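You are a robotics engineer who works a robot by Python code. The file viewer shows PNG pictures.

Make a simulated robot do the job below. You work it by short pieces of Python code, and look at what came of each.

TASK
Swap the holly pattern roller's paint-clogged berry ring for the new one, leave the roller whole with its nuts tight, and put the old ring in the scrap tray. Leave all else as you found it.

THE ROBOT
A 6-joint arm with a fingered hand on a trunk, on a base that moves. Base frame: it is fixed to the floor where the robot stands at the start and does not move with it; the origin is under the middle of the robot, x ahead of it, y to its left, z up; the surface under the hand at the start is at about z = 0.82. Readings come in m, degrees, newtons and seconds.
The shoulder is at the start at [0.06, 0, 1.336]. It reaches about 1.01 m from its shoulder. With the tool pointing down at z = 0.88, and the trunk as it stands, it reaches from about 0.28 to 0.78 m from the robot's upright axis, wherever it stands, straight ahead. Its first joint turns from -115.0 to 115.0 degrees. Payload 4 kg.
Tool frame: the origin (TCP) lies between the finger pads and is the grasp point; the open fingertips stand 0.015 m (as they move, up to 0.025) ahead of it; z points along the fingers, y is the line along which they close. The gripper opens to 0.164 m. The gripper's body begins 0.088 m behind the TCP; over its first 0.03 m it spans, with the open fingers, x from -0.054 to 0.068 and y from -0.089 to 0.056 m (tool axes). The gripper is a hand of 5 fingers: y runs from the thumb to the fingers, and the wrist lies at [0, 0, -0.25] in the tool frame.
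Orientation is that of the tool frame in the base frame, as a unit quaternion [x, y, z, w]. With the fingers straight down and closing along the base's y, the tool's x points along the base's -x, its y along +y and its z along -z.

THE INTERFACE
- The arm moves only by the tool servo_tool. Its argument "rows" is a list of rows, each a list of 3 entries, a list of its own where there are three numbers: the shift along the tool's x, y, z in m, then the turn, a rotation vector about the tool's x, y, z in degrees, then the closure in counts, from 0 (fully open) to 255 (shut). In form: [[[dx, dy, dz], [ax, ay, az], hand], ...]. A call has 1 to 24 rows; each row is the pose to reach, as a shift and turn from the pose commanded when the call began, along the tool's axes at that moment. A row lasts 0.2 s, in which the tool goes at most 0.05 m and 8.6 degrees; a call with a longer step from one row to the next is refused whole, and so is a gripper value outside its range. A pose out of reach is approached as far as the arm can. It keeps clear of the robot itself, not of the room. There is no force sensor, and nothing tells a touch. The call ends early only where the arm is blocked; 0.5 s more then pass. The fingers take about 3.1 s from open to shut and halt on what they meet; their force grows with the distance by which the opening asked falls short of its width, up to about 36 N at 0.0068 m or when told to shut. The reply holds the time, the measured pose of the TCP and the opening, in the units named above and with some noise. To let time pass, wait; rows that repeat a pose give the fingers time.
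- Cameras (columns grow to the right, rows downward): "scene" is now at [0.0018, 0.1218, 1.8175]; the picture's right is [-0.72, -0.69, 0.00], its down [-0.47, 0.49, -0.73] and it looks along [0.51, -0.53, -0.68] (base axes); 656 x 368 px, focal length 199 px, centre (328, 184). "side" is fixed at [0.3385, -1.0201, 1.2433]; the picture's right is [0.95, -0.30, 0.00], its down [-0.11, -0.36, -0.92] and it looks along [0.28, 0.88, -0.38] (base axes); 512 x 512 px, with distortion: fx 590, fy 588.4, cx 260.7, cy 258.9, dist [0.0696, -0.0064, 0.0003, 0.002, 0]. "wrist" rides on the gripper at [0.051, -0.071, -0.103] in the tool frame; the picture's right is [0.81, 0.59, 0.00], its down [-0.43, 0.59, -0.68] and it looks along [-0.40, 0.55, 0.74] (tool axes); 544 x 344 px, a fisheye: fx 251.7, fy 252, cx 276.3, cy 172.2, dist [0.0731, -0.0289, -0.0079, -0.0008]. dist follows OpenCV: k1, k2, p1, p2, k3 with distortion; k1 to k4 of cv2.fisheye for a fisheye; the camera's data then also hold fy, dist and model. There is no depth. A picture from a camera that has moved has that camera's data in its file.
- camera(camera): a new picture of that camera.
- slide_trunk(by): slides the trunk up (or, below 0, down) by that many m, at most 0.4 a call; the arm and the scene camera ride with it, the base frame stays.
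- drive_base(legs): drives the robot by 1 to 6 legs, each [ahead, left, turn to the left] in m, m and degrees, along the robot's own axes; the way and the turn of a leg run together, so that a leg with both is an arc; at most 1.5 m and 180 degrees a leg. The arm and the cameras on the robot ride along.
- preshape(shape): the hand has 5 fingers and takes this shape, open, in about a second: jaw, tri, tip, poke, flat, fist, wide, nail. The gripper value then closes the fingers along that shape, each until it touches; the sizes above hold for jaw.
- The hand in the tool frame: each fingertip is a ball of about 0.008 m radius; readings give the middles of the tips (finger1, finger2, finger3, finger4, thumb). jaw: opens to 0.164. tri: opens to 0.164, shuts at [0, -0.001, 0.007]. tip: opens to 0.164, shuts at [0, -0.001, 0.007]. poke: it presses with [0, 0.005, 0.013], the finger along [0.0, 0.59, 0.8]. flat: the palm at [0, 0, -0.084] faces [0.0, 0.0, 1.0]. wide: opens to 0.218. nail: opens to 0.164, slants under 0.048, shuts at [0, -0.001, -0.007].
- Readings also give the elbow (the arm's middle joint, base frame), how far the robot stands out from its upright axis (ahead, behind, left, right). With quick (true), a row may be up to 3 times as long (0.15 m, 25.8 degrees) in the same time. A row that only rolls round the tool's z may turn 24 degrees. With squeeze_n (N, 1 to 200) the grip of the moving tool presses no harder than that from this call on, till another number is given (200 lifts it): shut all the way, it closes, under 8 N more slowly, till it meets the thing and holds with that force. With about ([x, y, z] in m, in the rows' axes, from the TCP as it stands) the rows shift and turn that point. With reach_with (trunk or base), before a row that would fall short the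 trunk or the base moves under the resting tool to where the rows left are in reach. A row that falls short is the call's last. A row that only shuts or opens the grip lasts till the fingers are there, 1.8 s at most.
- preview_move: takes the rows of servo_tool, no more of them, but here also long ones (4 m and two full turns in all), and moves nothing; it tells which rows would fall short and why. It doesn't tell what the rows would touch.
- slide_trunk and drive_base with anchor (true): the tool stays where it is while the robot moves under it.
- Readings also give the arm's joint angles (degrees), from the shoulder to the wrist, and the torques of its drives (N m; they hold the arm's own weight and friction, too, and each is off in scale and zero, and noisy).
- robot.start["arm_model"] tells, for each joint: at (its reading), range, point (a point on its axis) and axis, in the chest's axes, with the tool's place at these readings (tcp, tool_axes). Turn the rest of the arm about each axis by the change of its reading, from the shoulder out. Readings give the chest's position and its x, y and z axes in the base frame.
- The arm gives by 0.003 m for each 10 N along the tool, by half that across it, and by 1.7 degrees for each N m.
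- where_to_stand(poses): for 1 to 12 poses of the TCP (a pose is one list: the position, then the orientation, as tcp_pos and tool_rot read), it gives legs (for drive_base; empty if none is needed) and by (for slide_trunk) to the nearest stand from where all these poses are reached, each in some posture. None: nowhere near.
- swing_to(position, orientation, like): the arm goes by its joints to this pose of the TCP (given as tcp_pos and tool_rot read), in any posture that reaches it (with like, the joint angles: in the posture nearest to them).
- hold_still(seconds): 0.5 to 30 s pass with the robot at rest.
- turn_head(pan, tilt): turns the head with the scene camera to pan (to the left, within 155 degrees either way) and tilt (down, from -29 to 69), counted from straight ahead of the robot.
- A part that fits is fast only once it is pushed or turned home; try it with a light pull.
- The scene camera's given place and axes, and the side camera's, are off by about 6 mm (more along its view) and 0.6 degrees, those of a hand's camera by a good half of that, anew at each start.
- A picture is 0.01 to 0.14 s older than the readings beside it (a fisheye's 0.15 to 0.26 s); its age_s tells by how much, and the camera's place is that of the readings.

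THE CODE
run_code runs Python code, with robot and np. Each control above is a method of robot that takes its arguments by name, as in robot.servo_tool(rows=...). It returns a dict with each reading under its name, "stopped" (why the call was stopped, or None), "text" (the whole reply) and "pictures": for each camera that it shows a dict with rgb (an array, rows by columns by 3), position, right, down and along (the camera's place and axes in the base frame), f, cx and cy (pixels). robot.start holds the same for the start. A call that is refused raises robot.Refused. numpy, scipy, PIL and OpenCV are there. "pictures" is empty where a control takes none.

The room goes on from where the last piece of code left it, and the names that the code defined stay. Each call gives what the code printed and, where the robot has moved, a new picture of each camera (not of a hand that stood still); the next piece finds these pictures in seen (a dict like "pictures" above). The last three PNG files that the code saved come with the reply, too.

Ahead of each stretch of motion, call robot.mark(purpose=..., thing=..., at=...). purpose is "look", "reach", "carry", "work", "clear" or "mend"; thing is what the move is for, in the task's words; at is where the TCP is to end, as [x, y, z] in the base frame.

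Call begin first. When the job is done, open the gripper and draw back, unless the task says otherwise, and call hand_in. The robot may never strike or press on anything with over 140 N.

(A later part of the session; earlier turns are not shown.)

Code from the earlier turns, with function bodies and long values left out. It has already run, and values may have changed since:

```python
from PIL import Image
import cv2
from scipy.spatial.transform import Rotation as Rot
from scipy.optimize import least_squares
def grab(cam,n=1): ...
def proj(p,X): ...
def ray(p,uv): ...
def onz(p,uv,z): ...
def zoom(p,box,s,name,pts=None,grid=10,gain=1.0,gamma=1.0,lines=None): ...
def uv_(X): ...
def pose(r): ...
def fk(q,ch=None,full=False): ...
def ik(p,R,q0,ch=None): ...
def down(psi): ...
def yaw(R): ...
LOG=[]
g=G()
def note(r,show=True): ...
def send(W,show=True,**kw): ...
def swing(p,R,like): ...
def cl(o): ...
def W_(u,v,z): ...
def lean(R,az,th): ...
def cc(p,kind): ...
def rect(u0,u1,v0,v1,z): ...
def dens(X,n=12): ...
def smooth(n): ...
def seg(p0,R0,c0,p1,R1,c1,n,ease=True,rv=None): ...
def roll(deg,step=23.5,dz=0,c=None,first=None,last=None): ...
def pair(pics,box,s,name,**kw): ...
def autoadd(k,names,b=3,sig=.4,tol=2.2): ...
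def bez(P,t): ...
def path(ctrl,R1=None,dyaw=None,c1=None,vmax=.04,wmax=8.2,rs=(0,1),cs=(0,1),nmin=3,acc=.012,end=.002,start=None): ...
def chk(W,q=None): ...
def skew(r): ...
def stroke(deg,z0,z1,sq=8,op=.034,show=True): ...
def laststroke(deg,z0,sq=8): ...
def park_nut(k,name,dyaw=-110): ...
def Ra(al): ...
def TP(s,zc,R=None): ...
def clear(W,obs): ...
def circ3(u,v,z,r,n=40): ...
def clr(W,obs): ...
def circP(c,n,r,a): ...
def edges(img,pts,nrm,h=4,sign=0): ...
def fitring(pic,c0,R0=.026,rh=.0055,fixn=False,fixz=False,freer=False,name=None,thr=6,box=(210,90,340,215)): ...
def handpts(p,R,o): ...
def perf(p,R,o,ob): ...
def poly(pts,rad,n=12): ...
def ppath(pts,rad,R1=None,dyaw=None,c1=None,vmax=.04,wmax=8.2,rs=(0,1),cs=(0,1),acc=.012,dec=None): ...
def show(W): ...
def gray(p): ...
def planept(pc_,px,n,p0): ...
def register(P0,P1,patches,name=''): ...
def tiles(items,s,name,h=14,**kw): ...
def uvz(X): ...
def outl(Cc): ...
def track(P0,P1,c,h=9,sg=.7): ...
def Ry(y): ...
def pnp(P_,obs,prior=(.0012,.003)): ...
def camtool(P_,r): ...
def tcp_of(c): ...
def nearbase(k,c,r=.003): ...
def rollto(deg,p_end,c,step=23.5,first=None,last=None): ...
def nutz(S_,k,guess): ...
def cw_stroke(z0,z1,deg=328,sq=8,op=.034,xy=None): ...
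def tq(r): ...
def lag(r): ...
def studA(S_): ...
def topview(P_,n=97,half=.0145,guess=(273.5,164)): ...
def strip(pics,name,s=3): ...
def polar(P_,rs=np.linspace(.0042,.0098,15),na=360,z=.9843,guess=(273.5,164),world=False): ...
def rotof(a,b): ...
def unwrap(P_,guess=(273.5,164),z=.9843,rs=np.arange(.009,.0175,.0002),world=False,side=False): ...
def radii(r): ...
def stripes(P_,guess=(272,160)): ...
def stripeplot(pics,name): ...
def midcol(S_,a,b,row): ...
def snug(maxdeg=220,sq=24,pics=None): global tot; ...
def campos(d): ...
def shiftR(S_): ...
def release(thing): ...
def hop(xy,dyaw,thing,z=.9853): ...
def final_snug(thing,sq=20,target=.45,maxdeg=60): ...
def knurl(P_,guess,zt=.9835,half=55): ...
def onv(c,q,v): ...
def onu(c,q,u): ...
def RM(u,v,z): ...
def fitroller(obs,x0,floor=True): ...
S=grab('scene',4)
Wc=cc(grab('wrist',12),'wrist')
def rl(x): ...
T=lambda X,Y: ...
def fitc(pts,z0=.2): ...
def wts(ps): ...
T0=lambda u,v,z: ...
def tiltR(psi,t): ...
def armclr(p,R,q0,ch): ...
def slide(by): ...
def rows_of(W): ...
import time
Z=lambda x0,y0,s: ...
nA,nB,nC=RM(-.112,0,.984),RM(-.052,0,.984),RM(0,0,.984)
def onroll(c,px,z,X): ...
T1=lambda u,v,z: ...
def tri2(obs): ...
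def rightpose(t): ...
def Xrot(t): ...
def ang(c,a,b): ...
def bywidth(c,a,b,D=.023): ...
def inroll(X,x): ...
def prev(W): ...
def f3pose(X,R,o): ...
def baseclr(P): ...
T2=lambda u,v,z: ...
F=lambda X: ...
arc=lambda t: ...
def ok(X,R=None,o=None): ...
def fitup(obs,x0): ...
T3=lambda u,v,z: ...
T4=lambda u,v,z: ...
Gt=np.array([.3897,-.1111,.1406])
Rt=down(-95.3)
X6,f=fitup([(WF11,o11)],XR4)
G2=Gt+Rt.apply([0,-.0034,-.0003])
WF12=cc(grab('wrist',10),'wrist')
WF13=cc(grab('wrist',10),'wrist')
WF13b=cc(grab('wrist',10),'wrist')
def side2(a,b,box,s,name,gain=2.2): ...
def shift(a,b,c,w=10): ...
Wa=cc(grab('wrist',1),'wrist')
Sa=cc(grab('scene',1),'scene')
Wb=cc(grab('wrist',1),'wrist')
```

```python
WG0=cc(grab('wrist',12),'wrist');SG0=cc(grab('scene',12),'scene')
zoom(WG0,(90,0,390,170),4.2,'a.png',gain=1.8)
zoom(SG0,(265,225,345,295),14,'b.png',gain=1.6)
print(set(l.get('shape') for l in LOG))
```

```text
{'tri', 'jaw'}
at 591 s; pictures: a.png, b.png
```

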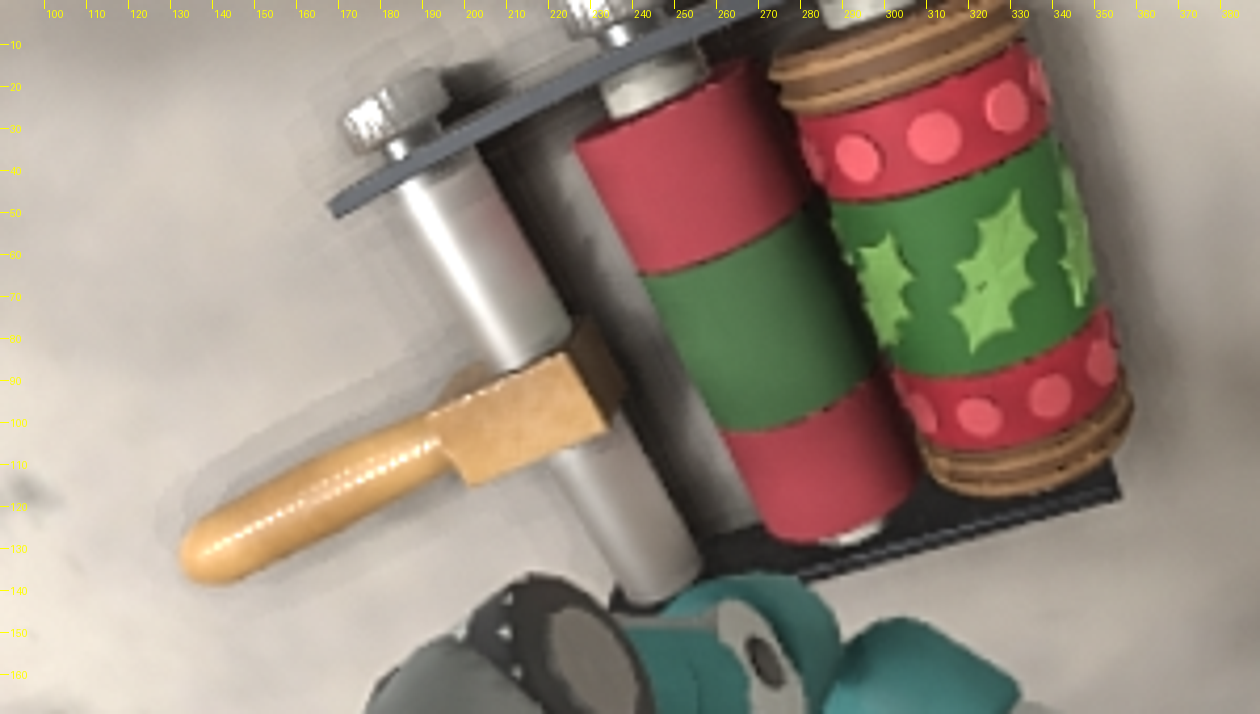

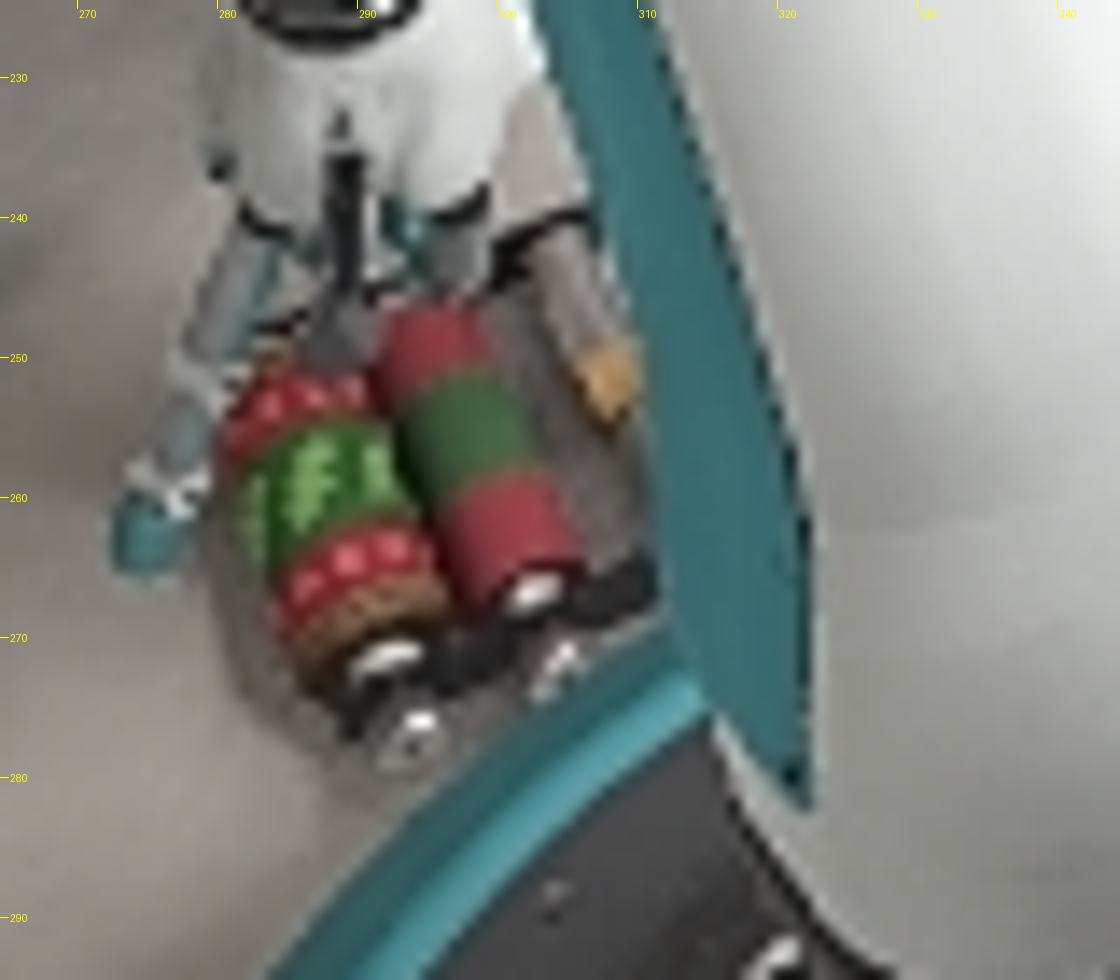

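```python
zg=Z(90,0,4.2);zsg=Z(265,225,14)
og=[(RM(-.131,.0165,.968),zg(327,204)),(RM(-.131,.0165,.964),zg(336,218)),(RM(.019,.0165,.826),zg(1123,496)),(RM(-.112,0,.979),zg(396,110))]
def lying(y): # x,y of origin, azimuth of the rod (bottom-ward), roll about the rod
    d=np.array([np.cos(y[2]),np.sin(y[2]),0]);zr=-d;xr=np.array([-d[1],d[0],0]);yr=np.cross(zr,xr)
    R=Rot.from_rotvec(d*y[3])*Rot.from_matrix(np.array([xr,yr,zr]).T);return np.r_[y[0],y[1],y[4],R.as_rotvec()]
def fitly(obs,y0,edges=()):
    def res(y):
        x=lying(y);R=Rot.from_rotvec(x[3:]);o=[proj(c,R.apply(m)+x[:3])[0]-q for c,P_ in obs for m,q in P_]
        e=[]
        for c,u,r_,q in edges:  # silhouette point of a cylinder about the post at u
            o_,d_=ray(c,q);a=R.apply([0,0,1]);n=np.cross(d_,a);n/=np.linalg.norm(n);e.append((abs((R.apply(RM(u,0,.9))+x[:3]-o_)@n)-r_)/.001)
        return np.r_[np.concatenate(o),e,(y[4]-.0267)/.002,(y[3]-np.radians(4.3))/np.radians(1)]
    r=least_squares(res,y0,x_scale=[.01,.01,.1,.1,.01]);return r.x,np.round(r.fun,1)
ed=[(WG0,-.052,.0225,zg(578,148)),(WG0,-.052,.0225,zg(643,276)),(WG0,-.052,.0225,zg(724,434)),(WG0,-.052,.0225,zg(770,520)),(WG0,0,.0267,zg(1040,70)),(WG0,0,.0267,zg(1112,315))]
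Y0,f=fitly([(WG0,og),(SG0,[(nC,zsg(415,748)-[.6,0])])],[.45,-.08,-.2,.07,.0267],ed);print(Y0,np.degrees(Y0[2:4]),f)
XL=lying(Y0);RL=Rot.from_rotvec(XL[3:]);TL=lambda u,v,z:RL.apply(RM(u,v,z))+XL[:3]
print('nuts',TL(0,0,.979),TL(-.052,0,.979),TL(-.112,0,.979),'plate A corner',TL(-.131,-.0165,.826),'tip',TL(-.252,0,.898))
zoom(WG0,(90,0,390,170),4.2,'a.png',gain=1.8,lines=[proj(WG0,l) for l in rl(XL)])
zoom(SG0,(265,225,345,295),14,'b.png',gain=1.6,lines=[proj(SG0,l) for l in rl(XL)])
```

```text
[ 0.4707 -0.0926 -0.334   0.0803  0.0265] [-19.1374   4.5986] [ 0.1  0.  -0.   0.1  0.8  0.1 -0.5 -0.1  0.  -0.1  0.3  0.5  0.3 -0.4  0.3  0.7 -0.1  0.3]
nuts [ 0.3262 -0.0424  0.0265] [ 0.3092 -0.0914  0.0223] [ 0.2896 -0.1479  0.0175] plate A corner [ 0.4284 -0.2147 -0.0005] tip [ 0.3204 -0.3063  0.0063]
at 591 s; pictures: a.png, b.png
```

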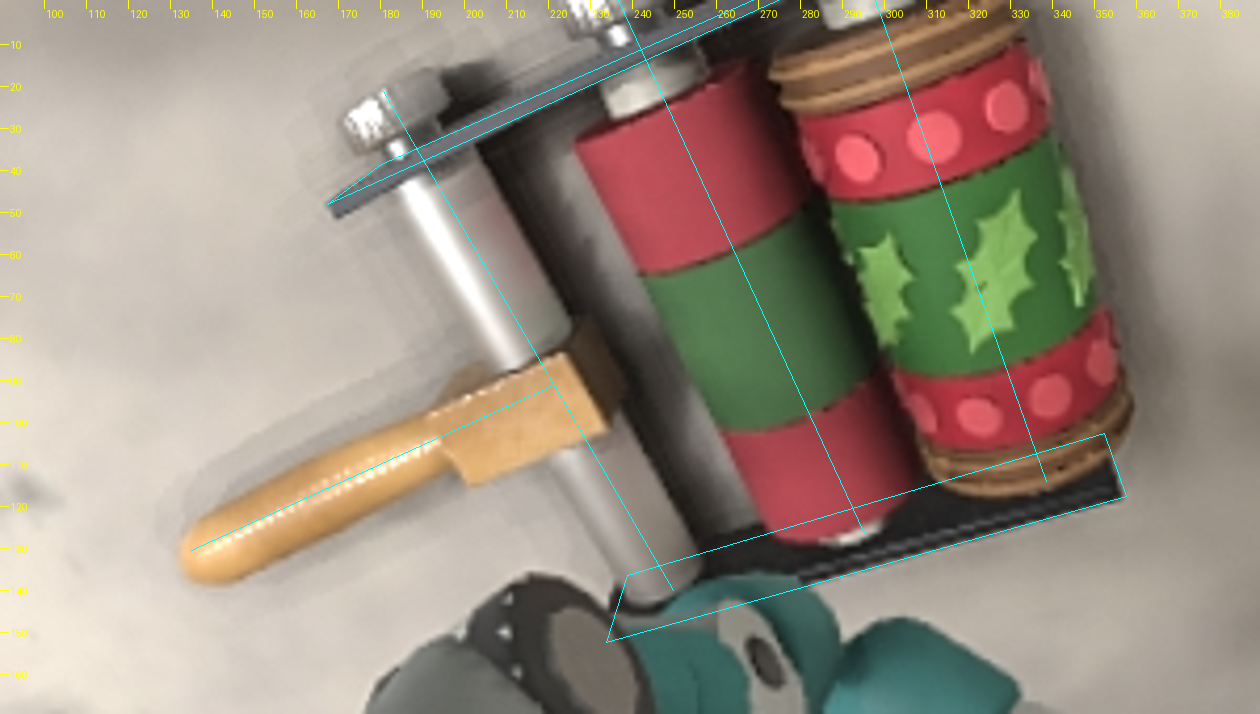

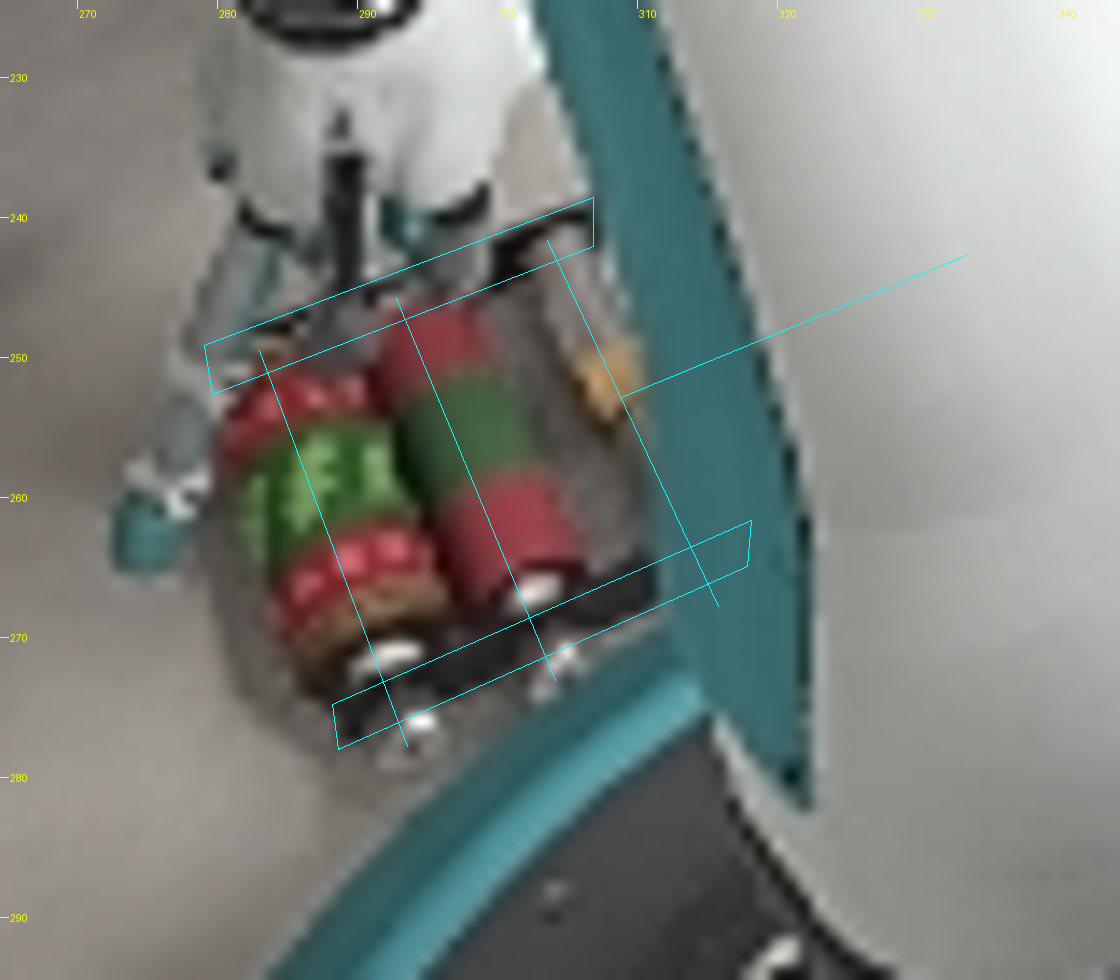

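```python
Sx_=cc(S,'scene');print('rear table foot',onz(Sx_,(596,343),0),onz(Wc,(241,191),0))
cl_=[l for l in LOG if l.get('shape')=='tri' and .02<l['opening']<.027];print(len(cl_))
for l in cl_[:40:8]: print(l['opening'],np.round(np.array(l['fingertips'])[[1,2,4]]*1000,1).tolist())
def roller_at(th,X):
    "pose of the lying roller X raised by th degrees: first on ring rim + A corner, then on the plate's edge"
    R=Rot.from_rotvec(X[3:]);t=X[:3].copy();T=lambda R,t,m:R.apply(RM(*m))+t
    a,b=T(R,t,(-.131,-.0165,.826)),T(R,t,(.002,-.0266,.84));k=(b-a)/np.linalg.norm(b-a)
    def turn(R,t,k,a,d): Q=Rot.from_rotvec(k*np.radians(d));return Q*R,a+Q.apply(t-a)
    ds=np.linspace(0,60,601);zs=[T(*turn(R,t,k,a,d),(.019,-.0165,.826))[2]-a[2] for d in ds];d1=ds[np.argmax(np.array(zs)<=0)]
    R,t=turn(R,t,k,a,min(th,d1))
    if th>d1:
        b=T(R,t,(.019,-.0165,.826));k=(b-a)/np.linalg.norm(b-a);e=np.degrees(np.arcsin(R.apply([0,0,1])[2]));R,t=turn(R,t,k,a,(th-d1)*(90-e)/(90-d1))
    return R,t
def cradle(th,X,Tt,r_,az,a_=.978,b=None):
    R,t=roller_at(th,X);b=np.sqrt(max(.0208**2-(.588*r_)**2,0)) if b is None else b
    d=np.array([np.cos(az),np.sin(az),0]);k=np.array([-d[1],d[0],0]);zr=R.apply([0,0,1]);w=np.cross(zr,k);w*=np.sign(w@(d+[0,0,1]))
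    M=R.apply(RM(-.052,0,a_))+t-w*b
    Rh=Rot.from_rotvec(-k*np.radians(Tt))*down(np.degrees(az)+90)
    return M-Rh.apply([0,.809*r_,.007]),Rh
az=Y0[2]
print(cradle(0,XL,55,.029,az)[1].as_matrix().T.round(2))
for bx,by in((-.25,-.16),(-.25,-.19),(-.27,-.19)):
    ch=np.array([bx-.003,by,.4802]);q=np.array([-10,50,0,130,-150,50,0.]);print(bx,by,uv_(ch))
    for th in range(0,91,10):
        p,R=cradle(th,XL,55*(1-th/90),.029,az);q,e,el,d=armclr(p,R,q,ch);wr=p-R.apply([0,0,.25])
        print(' ',th,np.round(p,3),np.round(q),round(e,4),'wrist r %.3f z %.3f'%(np.linalg.norm(wr[:2]-[bx,by]),wr[2]),round(d,3))
```

```text
rear table foot [-1.1944 -1.4153  0.    ] [-0.6412 -0.408   0.    ]
0
[[-0.33 -0.94  0.  ]
 [-0.54  0.19 -0.82]
 [ 0.77 -0.27 -0.57]]
-0.25 -0.16 [-0.5023 -0.6626]
  0 [ 0.317 -0.094  0.034] [ -23.   67.    0.  118. -140.   59.    4.] 0.0 wrist r 0.397 z 0.177 0.348
  10 [ 0.324 -0.096  0.057] [ -20.   60.    0.  121. -141.   49.    0.] 0.0 wrist r 0.415 z 0.222 0.336
  20 [ 0.334 -0.098  0.08 ] [ -18.   53.    0.  121. -139.   38.   -6.] 0.0 wrist r 0.439 z 0.263 0.331
  30 [ 0.348 -0.102  0.1  ] [ -15.   48.    0.  119. -133.   27.  -15.] 0.0 wrist r 0.469 z 0.301 0.325
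  40 [ 0.365 -0.106  0.118] [ -12.   45.    0.  115. -115.   17.  -36.] 0.0 wrist r 0.504 z 0.334 0.311
  50 [ 0.385 -0.114  0.135] [ -9.  44.   0. 110. -68.  12. -86.] 0.0 wrist r 0.543 z 0.362 0.289
  60 [ 0.407 -0.122  0.147] [  -7.   45.    0.  102.  -26.   18. -130.] 0.0 wrist r 0.586 z 0.385 0.262
  70 [ 0.431 -0.131  0.156] [  -5.   48.    0.   92.  -10.   29. -148.] 0.0 wrist r 0.633 z 0.400 0.237
  80 [ 0.457 -0.141  0.159] [  -3.   54.    0.   80.   -3.   41. -156.] 0.0 wrist r 0.682 z 0.408 0.218
  90 [ 0.482 -0.15   0.159] [  -1.   61.    0.   65.    0.   54. -160.] 0.0 wrist r 0.733 z 0.409 0.213
-0.25 -0.19 [-0.5284 -0.6478]
  0 [ 0.317 -0.094  0.034] [ -27.   67.    0.  116. -135.   57.    3.] 0.0 wrist r 0.408 z 0.177 0.355
  10 [ 0.324 -0.096  0.057] [ -25.   60.    0.  119. -135.   48.   -1.] 0.0 wrist r 0.425 z 0.222 0.34
  20 [ 0.334 -0.098  0.08 ] [ -22.   53.    0.  119. -133.   38.   -8.] 0.0 wrist r 0.448 z 0.263 0.333
  30 [ 0.348 -0.102  0.1  ] [ -19.   49.    0.  118. -126.   27.  -18.] 0.0 wrist r 0.477 z 0.301 0.324
  40 [ 0.365 -0.106  0.118] [ -16.   46.    0.  114. -107.   18.  -41.] 0.0 wrist r 0.511 z 0.334 0.309
  50 [ 0.385 -0.114  0.135] [-13.  45.   0. 108. -65.  14. -86.] 0.0 wrist r 0.548 z 0.362 0.286
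  60 [ 0.407 -0.122  0.147] [ -10.   46.    0.  101.  -27.   19. -126.] 0.0 wrist r 0.590 z 0.385 0.26
  70 [ 0.431 -0.131  0.156] [  -7.   49.    0.   91.  -11.   30. -144.] 0.0 wrist r 0.636 z 0.400 0.235
  80 [ 0.457 -0.141  0.159] [  -5.   54.    0.   80.   -4.   41. -153.] 0.0 wrist r 0.684 z 0.408 0.216
  90 [ 0.482 -0.15   0.159] [  -3.   61.    0.   65.    0.   54. -158.] 0.0 wrist r 0.734 z 0.409 0.211
-0.27 -0.19 [-0.5383 -0.6652]
  0 [ 0.317 -0.094  0.034] [ -26.   67.    0.  113. -135.   55.    1.] 0.0 wrist r 0.426 z 0.177 0.365
  10 [ 0.324 -0.096  0.057] [ -23.   60.    0.  116. -135.   46.   -4.] 0.0 wrist r 0.444 z 0.222 0.352
  20 [ 0.334 -0.098  0.08 ] [ -21.   54.    0.  116. -132.   36.  -10.] 0.0 wrist r 0.467 z 0.263 0.345
  30 [ 0.348 -0.102  0.1  ] [ -18.   50.    0.  114. -124.   26.  -22.] 0.0 wrist r 0.496 z 0.301 0.335
  40 [ 0.365 -0.106  0.118] [ -15.   47.    0.  110. -101.   17.  -48.] 0.0 wrist r 0.530 z 0.334 0.318
  50 [ 0.385 -0.114  0.135] [-12.  46.   0. 105. -58.  15. -94.] 0.0 wrist r 0.568 z 0.362 0.295
  60 [ 0.407 -0.122  0.147] [ -10.   48.    0.   97.  -24.   21. -129.] 0.0 wrist r 0.610 z 0.385 0.268
  70 [ 0.431 -0.131  0.156] [  -7.   51.    0.   87.  -10.   32. -145.] 0.0 wrist r 0.656 z 0.400 0.243
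  80 [ 0.457 -0.141  0.159] [  -5.   57.    0.   74.   -4.   44. -153.] 0.0 wrist r 0.704 z 0.408 0.226
  90 [ 0.482 -0.15   0.159] [  -3.   65.    0.   58.    0.   57. -158.] 0.0 wrist r 0.754 z 0.409 0.224
at 591 s; pictures: none, as the robot has not moved
```

```python
robot.mark(purpose="mend",thing="holly pattern roller, lying on the floor: room for the arm",at=[0.15,-0.41,0.168])
b0=np.array(g.r['chest position'][:2]);tgt=np.array([-.258,-.19]);h=np.radians(-15)
d=tgt-b0;leg=[float(np.cos(h)*d[0]+np.sin(h)*d[1]),float(-np.sin(h)*d[0]+np.cos(h)*d[1]),0]
r=robot.drive_base(legs=[[0,0,-15],leg]);g.p,g.R=pose(r);note(r);print(r['text'])
r=robot.turn_head(pan=8,tilt=50);note(r,False)
```

```text
t 593.8 stop None tcp [ 0.1403 -0.4166  0.1711] err mm [0. 0. 0.] rot err [0. 0. 0.] yaw -110.8 open 0.0
  q [16.1, 28.0, 0.0, 127.8, 0.1, 24.3, -10.7] tq [-0.17, -15.84, 1.1, -6.94, 0.33, 0.16, -0.3] chest z 0.4812
  tips [[89.8, -29.2, 5.1], [5.6, 5.0, 6.7], [-4.6, 4.4, 9.2], [-89.9, -29.1, 5.0], [0.0, -4.3, 5.3]]
time_s: 593.8
tcp_pos: [0.1403, -0.4166, 0.1711]
tool_rot: [0.823, 0.568, 0.0, -0.001]
opening: 0.0
shape: tri
fingertips: [[0.0898, -0.0292, 0.0051], [0.0056, 0.005, 0.0067], [-0.0046, 0.0044, 0.0092], [-0.0899, -0.0291, 0.005], [0.0, -0.0043, 0.0053]]
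joint angles: [16.1, 28.0, 0.0, 127.8, 0.1, 24.3, -10.7]
joint torques: [-0.17, -15.84, 1.1, -6.94, 0.33, 0.16, -0.3]
elbow: [-0.027, -0.3119, 0.773]
trunk travel left (down, up): [-0.009, 0.981]
robot x, y, heading: [-0.2601, -0.194, -15.5]
stands out: [0.502, 0.336, 0.313, 0.32]
chest position: [-0.2591, -0.1927, 0.4812]
chest axes: [[0.965, -0.2624, -0.0003], [0.2624, 0.965, 0.0011], [0.0001, -0.0011, 1.0]]
head pan, tilt: [-46.1, 42.9]
at 595 s; pictures: scene, wrist, side
```

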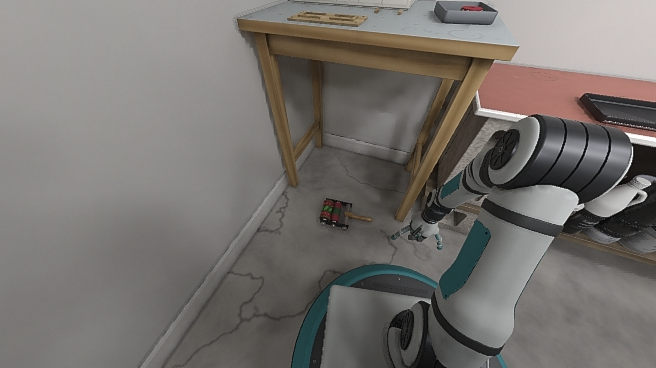

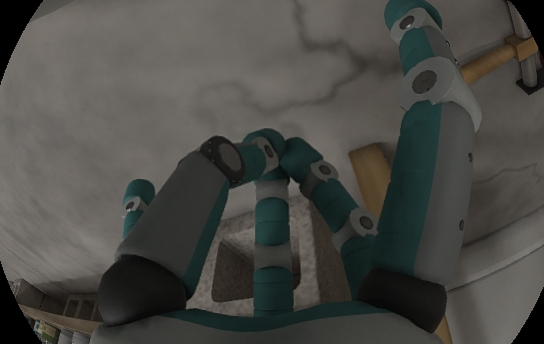

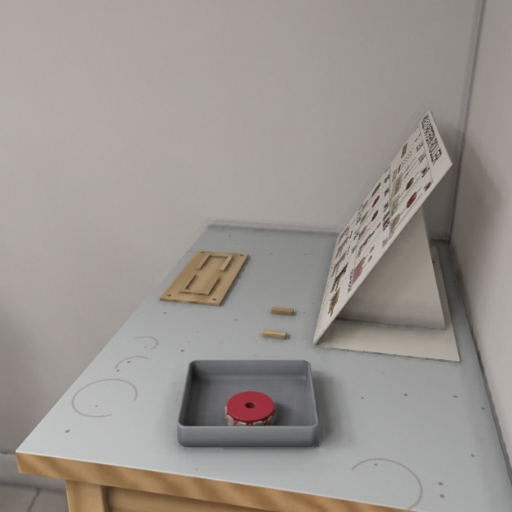

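```python
if 'fk0' not in globals(): fk0=fk
def fk(q,ch=None,full=False):
    A=np.array(g.r['chest axes']);Hh=Rot.from_euler('z',np.arctan2(A[0][1]-A[1][0],A[0][0]+A[1][1]));ch=np.array(g.r['chest position']) if ch is None else ch
    o=fk0(q,np.zeros(3),full);res=(Hh.apply(o[0])+ch,Hh*o[1])
    return res+([Hh.apply(x)+ch for x in o[2]],) if full else res
ch=np.array(g.r['chest position']);qn=np.array(g.r['joint angles'],float);C0=np.array(g.r['robot x, y, heading'][:2])
print(fk(qn)[0],yaw(fk(qn)[1]),pose(g.r)[0])
dv=np.array([np.cos(az),np.sin(az),0])
Pc,Rc=cradle(0,XL,55,.038,az,a_=.982,b=.0123)
Ppre=Pc+[0,0,.05]-dv*.012
qg,e=ik(Ppre,Rc,np.array([-40,60,0,120,-135,57,3.]),ch);print(np.round(qg),e,Ppre)
IDLE=[.117,-.009]
n=24;Wp=[]
for k in range(1,n+1):
    s=k/n;s=.5*s+.5*(3*s*s-2*s**3)
    q=qn+(qg-qn)*s;q[1]-=7*np.sin(np.pi*s);p,R=fk(q,ch);p=p+(g.p-fk(qn,ch)[0])*(1-s)
    Wp.append((p,R,255+(cl(.06)-255)*np.clip(s*1.4,0,1)))
prevp,prevR=g.p,g.R
for p,R,c in Wp:
    hp=handpts(p,R,.06);wr=p-R.apply([0,0,.25])
    print(np.round(p,3),'step %.3f %.1f'%(np.linalg.norm(p-prevp),np.degrees((R*prevR.inv()).magnitude())),'low %.3f base %.3f wrist r %.3f leg %.3f'%(hp[:,2].min(),np.linalg.norm(hp[:,:2]-C0,axis=1).min(),np.linalg.norm(wr[:2]-C0),np.linalg.norm(hp[:,:2]-[.33,-.45],axis=1).min()));prevp,prevR=p,R
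SG1=cc(grab('scene',10),'scene');zoom(SG1,(305,185,385,245),12,'b.png',gain=1.6,lines=[proj(SG1,l) for l in rl(XL)])
```

```text
[ 0.1414 -0.4154  0.1704] -110.71053177267305 [ 0.1406 -0.4162  0.1711]
[ -46.   58.    0.  122. -130.   54.   -1.] 1.466989830991586e-10 [ 0.3063 -0.0904  0.0892]
[ 0.141 -0.412  0.17 ] step 0.005 4.3 low 0.162 base 0.368 wrist r 0.459 leg 0.145
[ 0.141 -0.406  0.17 ] step 0.005 5.1 low 0.160 base 0.364 wrist r 0.461 leg 0.147
[ 0.142 -0.401  0.169] step 0.005 5.9 low 0.158 base 0.361 wrist r 0.462 leg 0.142
[ 0.143 -0.396  0.169] step 0.005 6.6 low 0.157 base 0.358 wrist r 0.464 leg 0.137
[ 0.145 -0.391  0.169] step 0.005 7.2 low 0.155 base 0.356 wrist r 0.465 leg 0.133
[ 0.149 -0.387  0.17 ] step 0.005 7.8 low 0.153 base 0.356 wrist r 0.466 leg 0.130
[ 0.154 -0.383  0.17 ] step 0.006 8.2 low 0.152 base 0.354 wrist r 0.468 leg 0.129
[ 0.161 -0.379  0.171] step 0.008 8.6 low 0.150 base 0.351 wrist r 0.469 leg 0.129
[ 0.17  -0.375  0.171] step 0.010 9.0 low 0.149 base 0.353 wrist r 0.469 leg 0.120
[ 0.181 -0.37   0.172] step 0.012 9.2 low 0.148 base 0.358 wrist r 0.470 leg 0.092
[ 0.194 -0.364  0.172] step 0.015 9.4 low 0.146 base 0.367 wrist r 0.469 leg 0.065
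[ 0.209 -0.355  0.171] step 0.017 9.5 low 0.144 base 0.380 wrist r 0.468 leg 0.050
[ 0.225 -0.343  0.17 ] step 0.020 9.6 low 0.141 base 0.396 wrist r 0.467 leg 0.064
[ 0.241 -0.328  0.167] step 0.023 9.5 low 0.137 base 0.414 wrist r 0.464 leg 0.097
[ 0.258 -0.31   0.163] step 0.025 9.4 low 0.132 base 0.432 wrist r 0.461 leg 0.130
[ 0.273 -0.288  0.157] step 0.027 9.2 low 0.126 base 0.451 wrist r 0.456 leg 0.140
[ 0.286 -0.264  0.15 ] step 0.028 8.9 low 0.119 base 0.465 wrist r 0.451 leg 0.161
[ 0.297 -0.238  0.142] step 0.029 8.5 low 0.111 base 0.475 wrist r 0.446 leg 0.182
[ 0.304 -0.21   0.133] step 0.030 8.0 low 0.102 base 0.484 wrist r 0.440 leg 0.184
[ 0.309 -0.183  0.124] step 0.030 7.5 low 0.093 base 0.487 wrist r 0.433 leg 0.192
[ 0.311 -0.156  0.114] step 0.028 6.8 low 0.084 base 0.487 wrist r 0.427 leg 0.206
[ 0.311 -0.131  0.105] step 0.026 6.1 low 0.075 base 0.487 wrist r 0.421 leg 0.222
[ 0.309 -0.109  0.096] step 0.024 5.3 low 0.067 base 0.486 wrist r 0.415 leg 0.239
[ 0.306 -0.09   0.089] step 0.020 4.4 low 0.060 base 0.485 wrist r 0.410 leg 0.255
at 595 s; pictures: b.png
```

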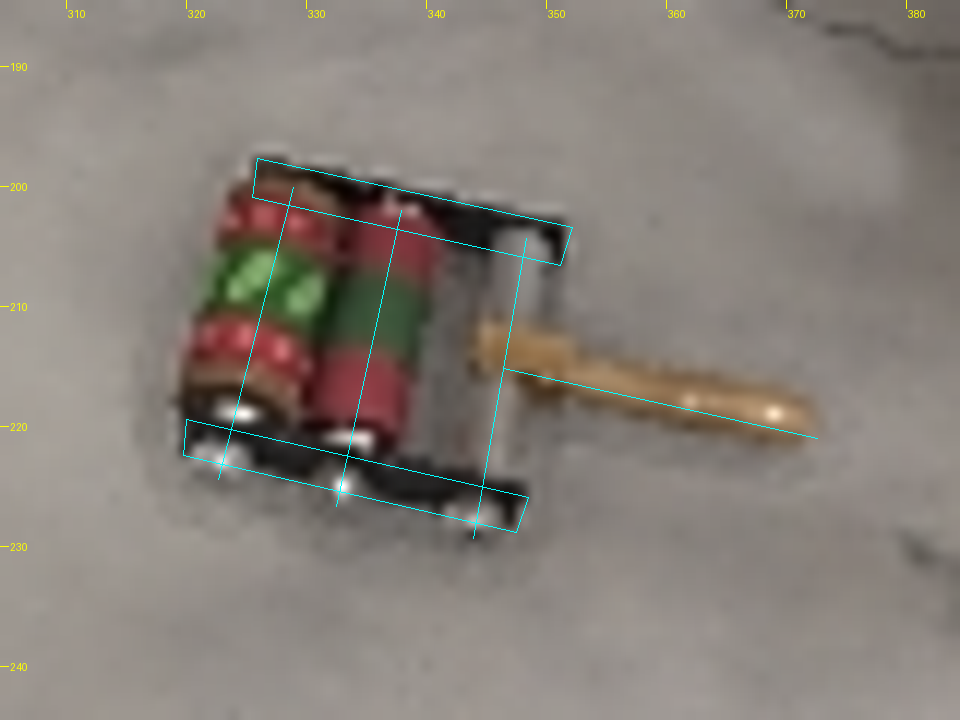

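```python
def jpath(qa,qb,c1,lead=None,bump=None,wmax=8.2,vmax=.04,cs=(0,.7)):
    ss=np.linspace(0,1,400);PP=[];RR=[];off=g.p-fk(qa,ch)[0]
    for s in ss:
        f=np.full(7,s)
        if lead:
            for j,e in lead.items(): f[j]=1-(1-s)**e
        q=qa+(qb-qa)*f
        if bump:
            for j,a in bump.items(): q[j]+=a*np.sin(np.pi*s)
        p,R=fk(q,ch);PP.append(p+off*(1-s));RR.append(R)
    PP=np.array(PP);dp=np.linalg.norm(np.diff(PP,axis=0),axis=1);da=np.array([np.degrees((b*a.inv()).magnitude()) for a,b in zip(RR,RR[1:])])
    L=np.r_[0,np.cumsum(dp)];v=np.minimum(vmax,np.minimum(np.sqrt(2*.012*L[1:])+1e-3,np.sqrt(2*.008*(L[-1]-L[:-1]))+1e-3))
    Tm=np.r_[0,np.cumsum(np.maximum(dp/v,da/wmax))];n=int(np.ceil(Tm[-1]));out=[];c0=g.c
    for k in range(1,n+1):
        i=min(np.searchsorted(Tm,Tm[-1]*k/n),399);out.append((PP[i],RR[i],c0+(c1-c0)*np.clip((ss[i]-cs[0])/(cs[1]-cs[0]),0,1)))
    return out
Wp=jpath(qn,qg,cl(.06),lead={0:1.6},bump={1:-7},wmax=8.0)
Wp[-1]=(Ppre,Rc,cl(.06))
HP=[handpts(p,R,.06) for p,R,c in Wp]
print(len(Wp),'leg',min(np.linalg.norm(h_[:,:2]-[.33,-.45],axis=1).min() for h_ in HP),'low',np.round([h_[:,2].min() for h_ in HP],3),'base',min(np.linalg.norm(h_[:,:2]-C0,axis=1).min() for h_ in HP))
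Q=chk(Wp)
robot.mark(purpose="mend",thing="holly pattern roller's middle nut",at=[float(v) for v in Pc])
if len(Wp)<=24 or True:
    r=send(Wp,squeeze_n=10);print(r['text'] if np.linalg.norm(pose(r)[0]-g.p)>.004 else '')
time.sleep(.5)
WG1=cc(grab('wrist',10),'wrist')
zoom(WG1,(0,0,544,344),2.4,'b.png',gain=2,grid=50,lines=[proj(WG1,l) for l in rl(XL)])
```

```text
25 leg 0.08817839269712896 low [0.162 0.16  0.158 0.156 0.154 0.153 0.152 0.151 0.15  0.148 0.147 0.146 0.144 0.142 0.139 0.135 0.131 0.126 0.119 0.11  0.101 0.089 0.075 0.065
 0.06 ] base 0.3516386807247449
rows 25 q min [ -46.   28.    0.  122. -130.   25.  -10.] max [ 14.  58.   0. 128.  -3.  54.  -1.] end [ -46.   58.    0.  122. -130.   54.   -1.]
t 602.0 stop None tcp [ 0.3063 -0.0904  0.0881] err mm [ 0.  -0.  -1.1] rot err [-0.2 -0.  -0.1] yaw 71.0 open 0.0605
  q [-45.6, 57.7, 0.0, 121.4, -129.9, 54.3, -0.8] tq [0.4, -19.06, 1.51, -3.64, 0.1, 1.23, -0.29] chest z 0.4804
  tips [[113.1, -36.8, -12.1], [22.1, 30.9, 7.2], [-22.1, 31.0, 6.0], [-112.7, -36.9, -10.8], [0.1, -37.6, 5.6]]
at 602 s; pictures: scene, wrist, side, b.png
```

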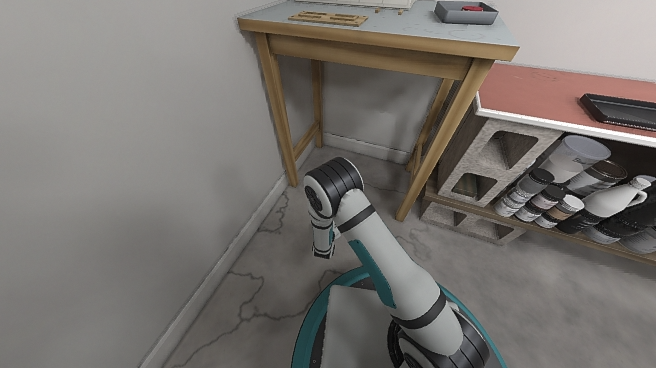

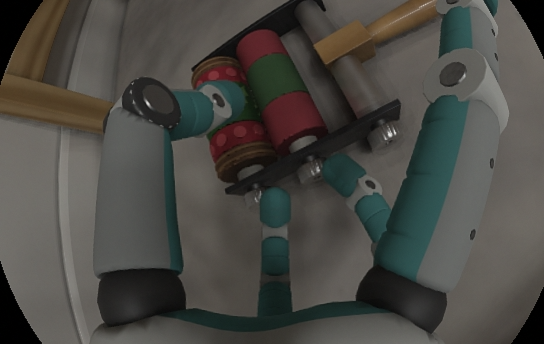

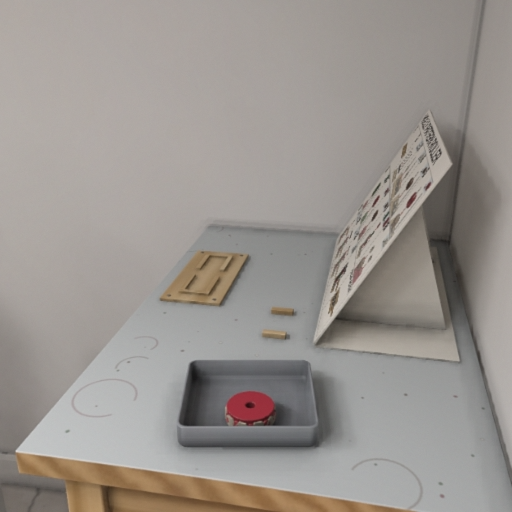

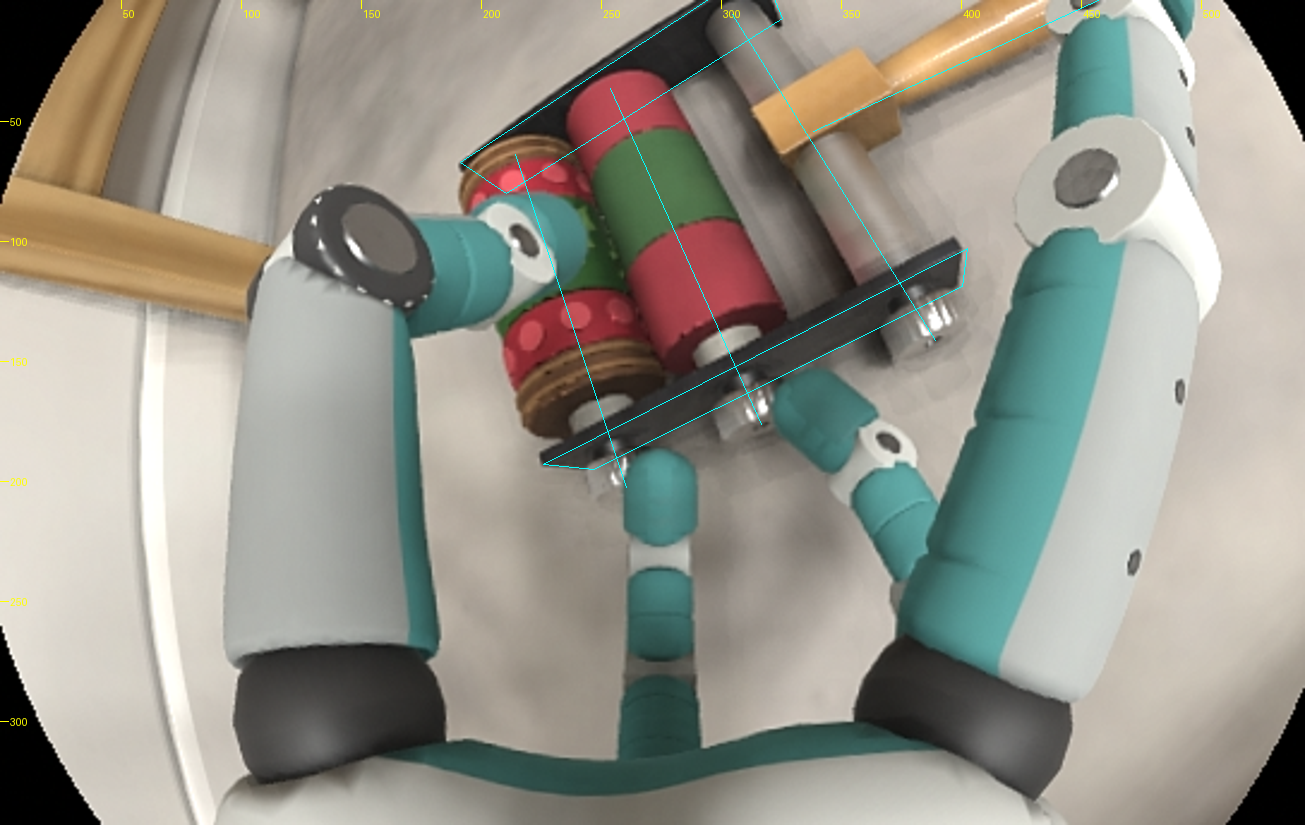

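```python
WG1=cc(grab('wrist',14),'wrist')
zoom(WG1,(180,0,420,220),5,'a.png',gain=2.2,gamma=.8)
```

```text
at 602 s; pictures: a.png
```

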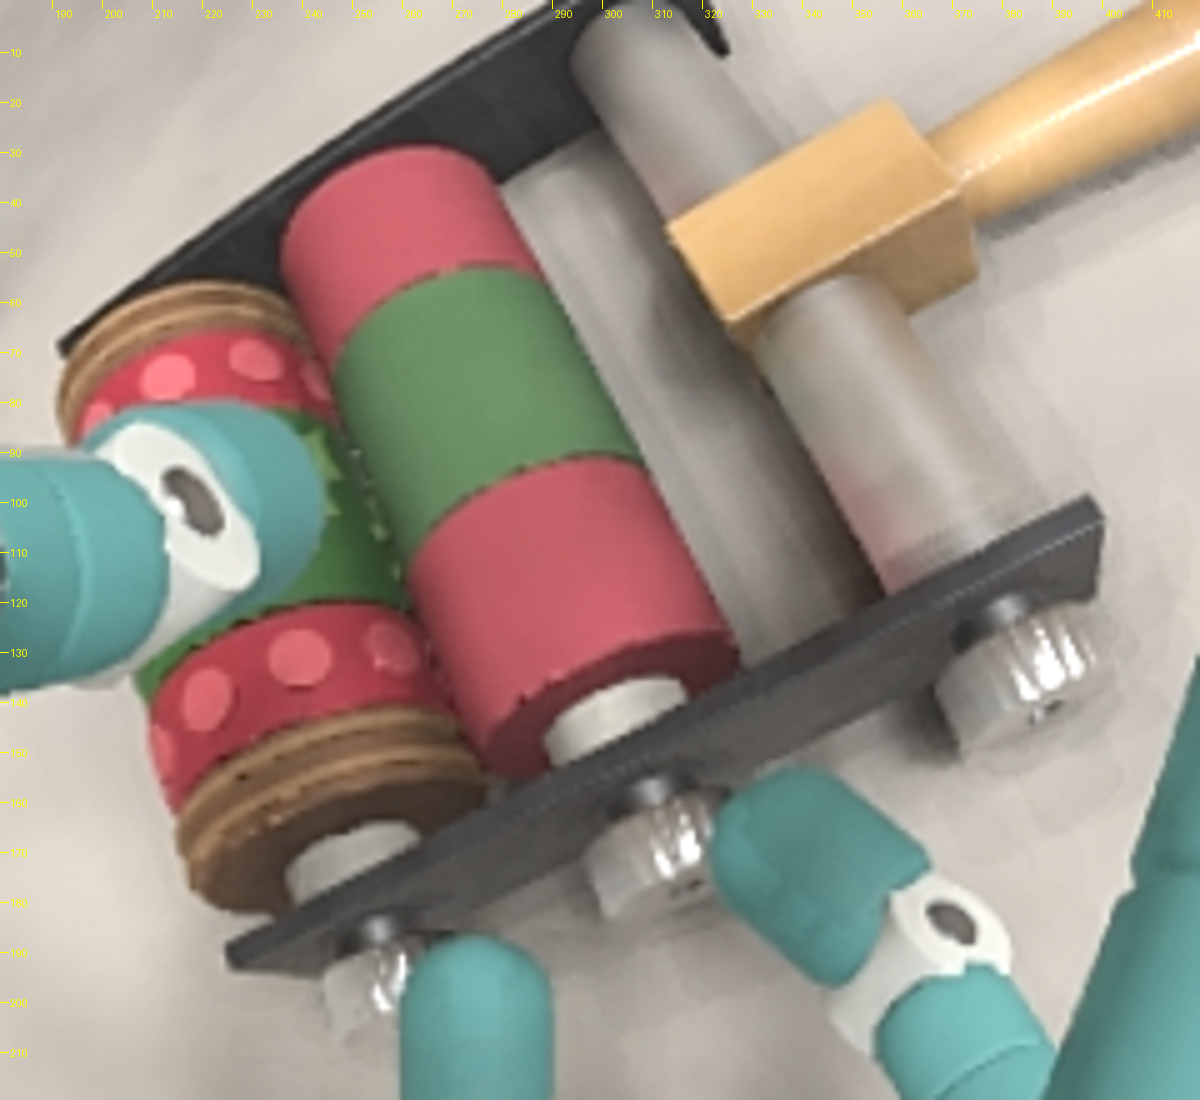

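```python
zg1=Z(180,0,5)
og1=[(RM(-.131,.0165,.968),zg1(1104,518)),(RM(-.131,.0165,.964),zg1(1089,494)),(RM(-.131,-.0165,.968),zg1(1096,597)),(RM(.019,.0165,.968),zg1(232,968)),(RM(.019,.0165,.964),zg1(225,946)),(nA,zg1(1045,709)),(nB,zg1(686,884)),(RM(.019,.0165,.826),zg1(56,345)),(RM(-.131,-.0165,.830),zg1(727,55))]
ed1=[(WG1,-.052,.0225,zg1(500,183)),(WG1,-.052,.0225,zg1(643,465)),(WG1,-.052,.0225,zg1(734,640)),(WG1,0,.0267,zg1(152,740))]
Y1,f=fitly([(WG1,og1)],Y0,ed1);print(Y1,np.degrees(Y1[2:4]),f)
XL1=lying(Y1);RL=Rot.from_rotvec(XL1[3:]);TL=lambda u,v,z:RL.apply(RM(u,v,z))+XL1[:3]
print('nuts',TL(0,0,.979),TL(-.052,0,.979),TL(-.112,0,.979))
p,R=pose(g.r);print('cam in tool',R.inv().apply(WG1['position']-p),'g.p-p',g.p-p)
tp=np.array(g.r['fingertips']);print([np.round(proj(WG1,p+R.apply(t))[0],1) for t in tp[[1,2]]],zg1(790,842),zg1(476,1010))
az=Y1[2];Pc1,Rc1=cradle(0,XL1,55,.038,az,a_=.982,b=.0123);print(Pc,Pc1)
for t in tp[[1,2,4]]: X=Pc1+Rc1.apply(t);print(np.round(X,4),inroll(X,XL1))
zoom(WG1,(180,0,420,220),5,'a.png',gain=2.2,gamma=.8,lines=[proj(WG1,l) for l in rl(XL1)])
```

```text
[ 0.4716 -0.0911 -0.3276  0.0846  0.0254] [-18.7676   4.8475] [ 0.6 -0.2  0.7 -0.1  0.4 -0.2  0.1 -0.1  0.1 -0.1 -0.7 -0.1 -0.5 -0.   0.1 -0.1  1.  -0.1  1.7  0.1  0.6  0.2 -0.6  0.5]
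nuts [ 0.3267 -0.0419  0.0254] [ 0.3101 -0.0909  0.021 ] [ 0.2908 -0.1475  0.016 ]
cam in tool [ 0.0529 -0.0704 -0.1013] g.p-p [-0.      0.      0.0011]
[array([334.6, 170.7]), array([274.8, 201.3])] [337.5 167.9] [274.7 201.5]
[ 0.3176 -0.0943  0.0392] [ 0.3185 -0.0938  0.0379]
[ 0.3002 -0.1109  0.0085] [-75.1 -10.6 981.9]
[ 0.3134 -0.0687  0.0091] [-31.  -13.8 983. ]
[ 0.3432 -0.1023  0.0655] [-48.3  44.3 943.9]
at 602 s; pictures: a.png
```

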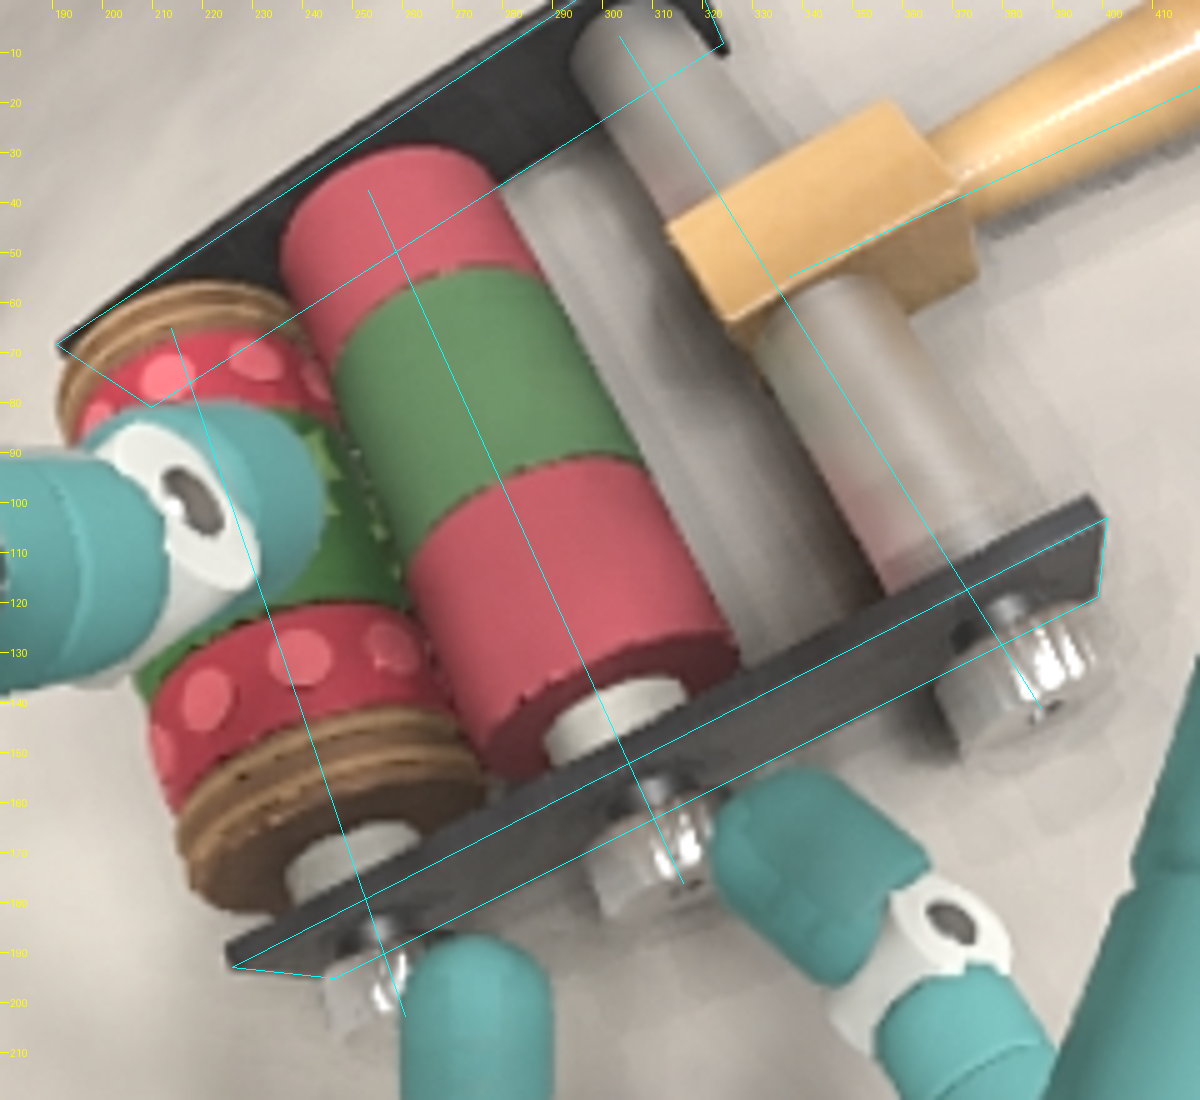

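```python
dv=np.array([np.cos(az),np.sin(az),0]);Pc1=Pc1+[0,0,.0015]
Wp=ppath([Pc1-dv*.011+[0,0,.006],Pc1],.008,R1=Rc1,vmax=.015)
t=prev(Wp);print(t)
if t.startswith('every'): send(Wp,squeeze_n=10)
time.sleep(.6)
WG2=cc(grab('wrist',14),'wrist')
zoom(WG2,(170,40,430,260),4.8,'a.png',gain=2.2,gamma=.8,lines=[proj(WG2,l) for l in rl(XL1)])
```

```text
every row is in reach
fingertips at the last pose, as now bent (base frame): [[0.294, -0.204, 0.075], [0.3, -0.11, 0.01], [0.314, -0.068, 0.01], [0.367, 0.01, 0.075], [0.344, -0.102, 0.066]]
t 603.6 stop None tcp [ 0.3192 -0.0935  0.0386] err mm [ 0.7  0.3 -0.8] rot err [-0.1  0.2 -0.1] yaw 71.3 open 0.0604
  q [-44.0, 66.0, 0.0, 114.5, -132.7, 55.2, 0.5] tq [1.47, -19.76, 1.49, -3.97, 0.23, 0.93, -0.42] chest z 0.4804
  tips [[113.1, -36.8, -12.1], [21.9, 30.0, 6.2], [-22.0, 29.6, 6.2], [-112.7, -36.9, -10.8], [0.1, -37.6, 5.6]]
at 604 s; pictures: scene, wrist, side, a.png
```

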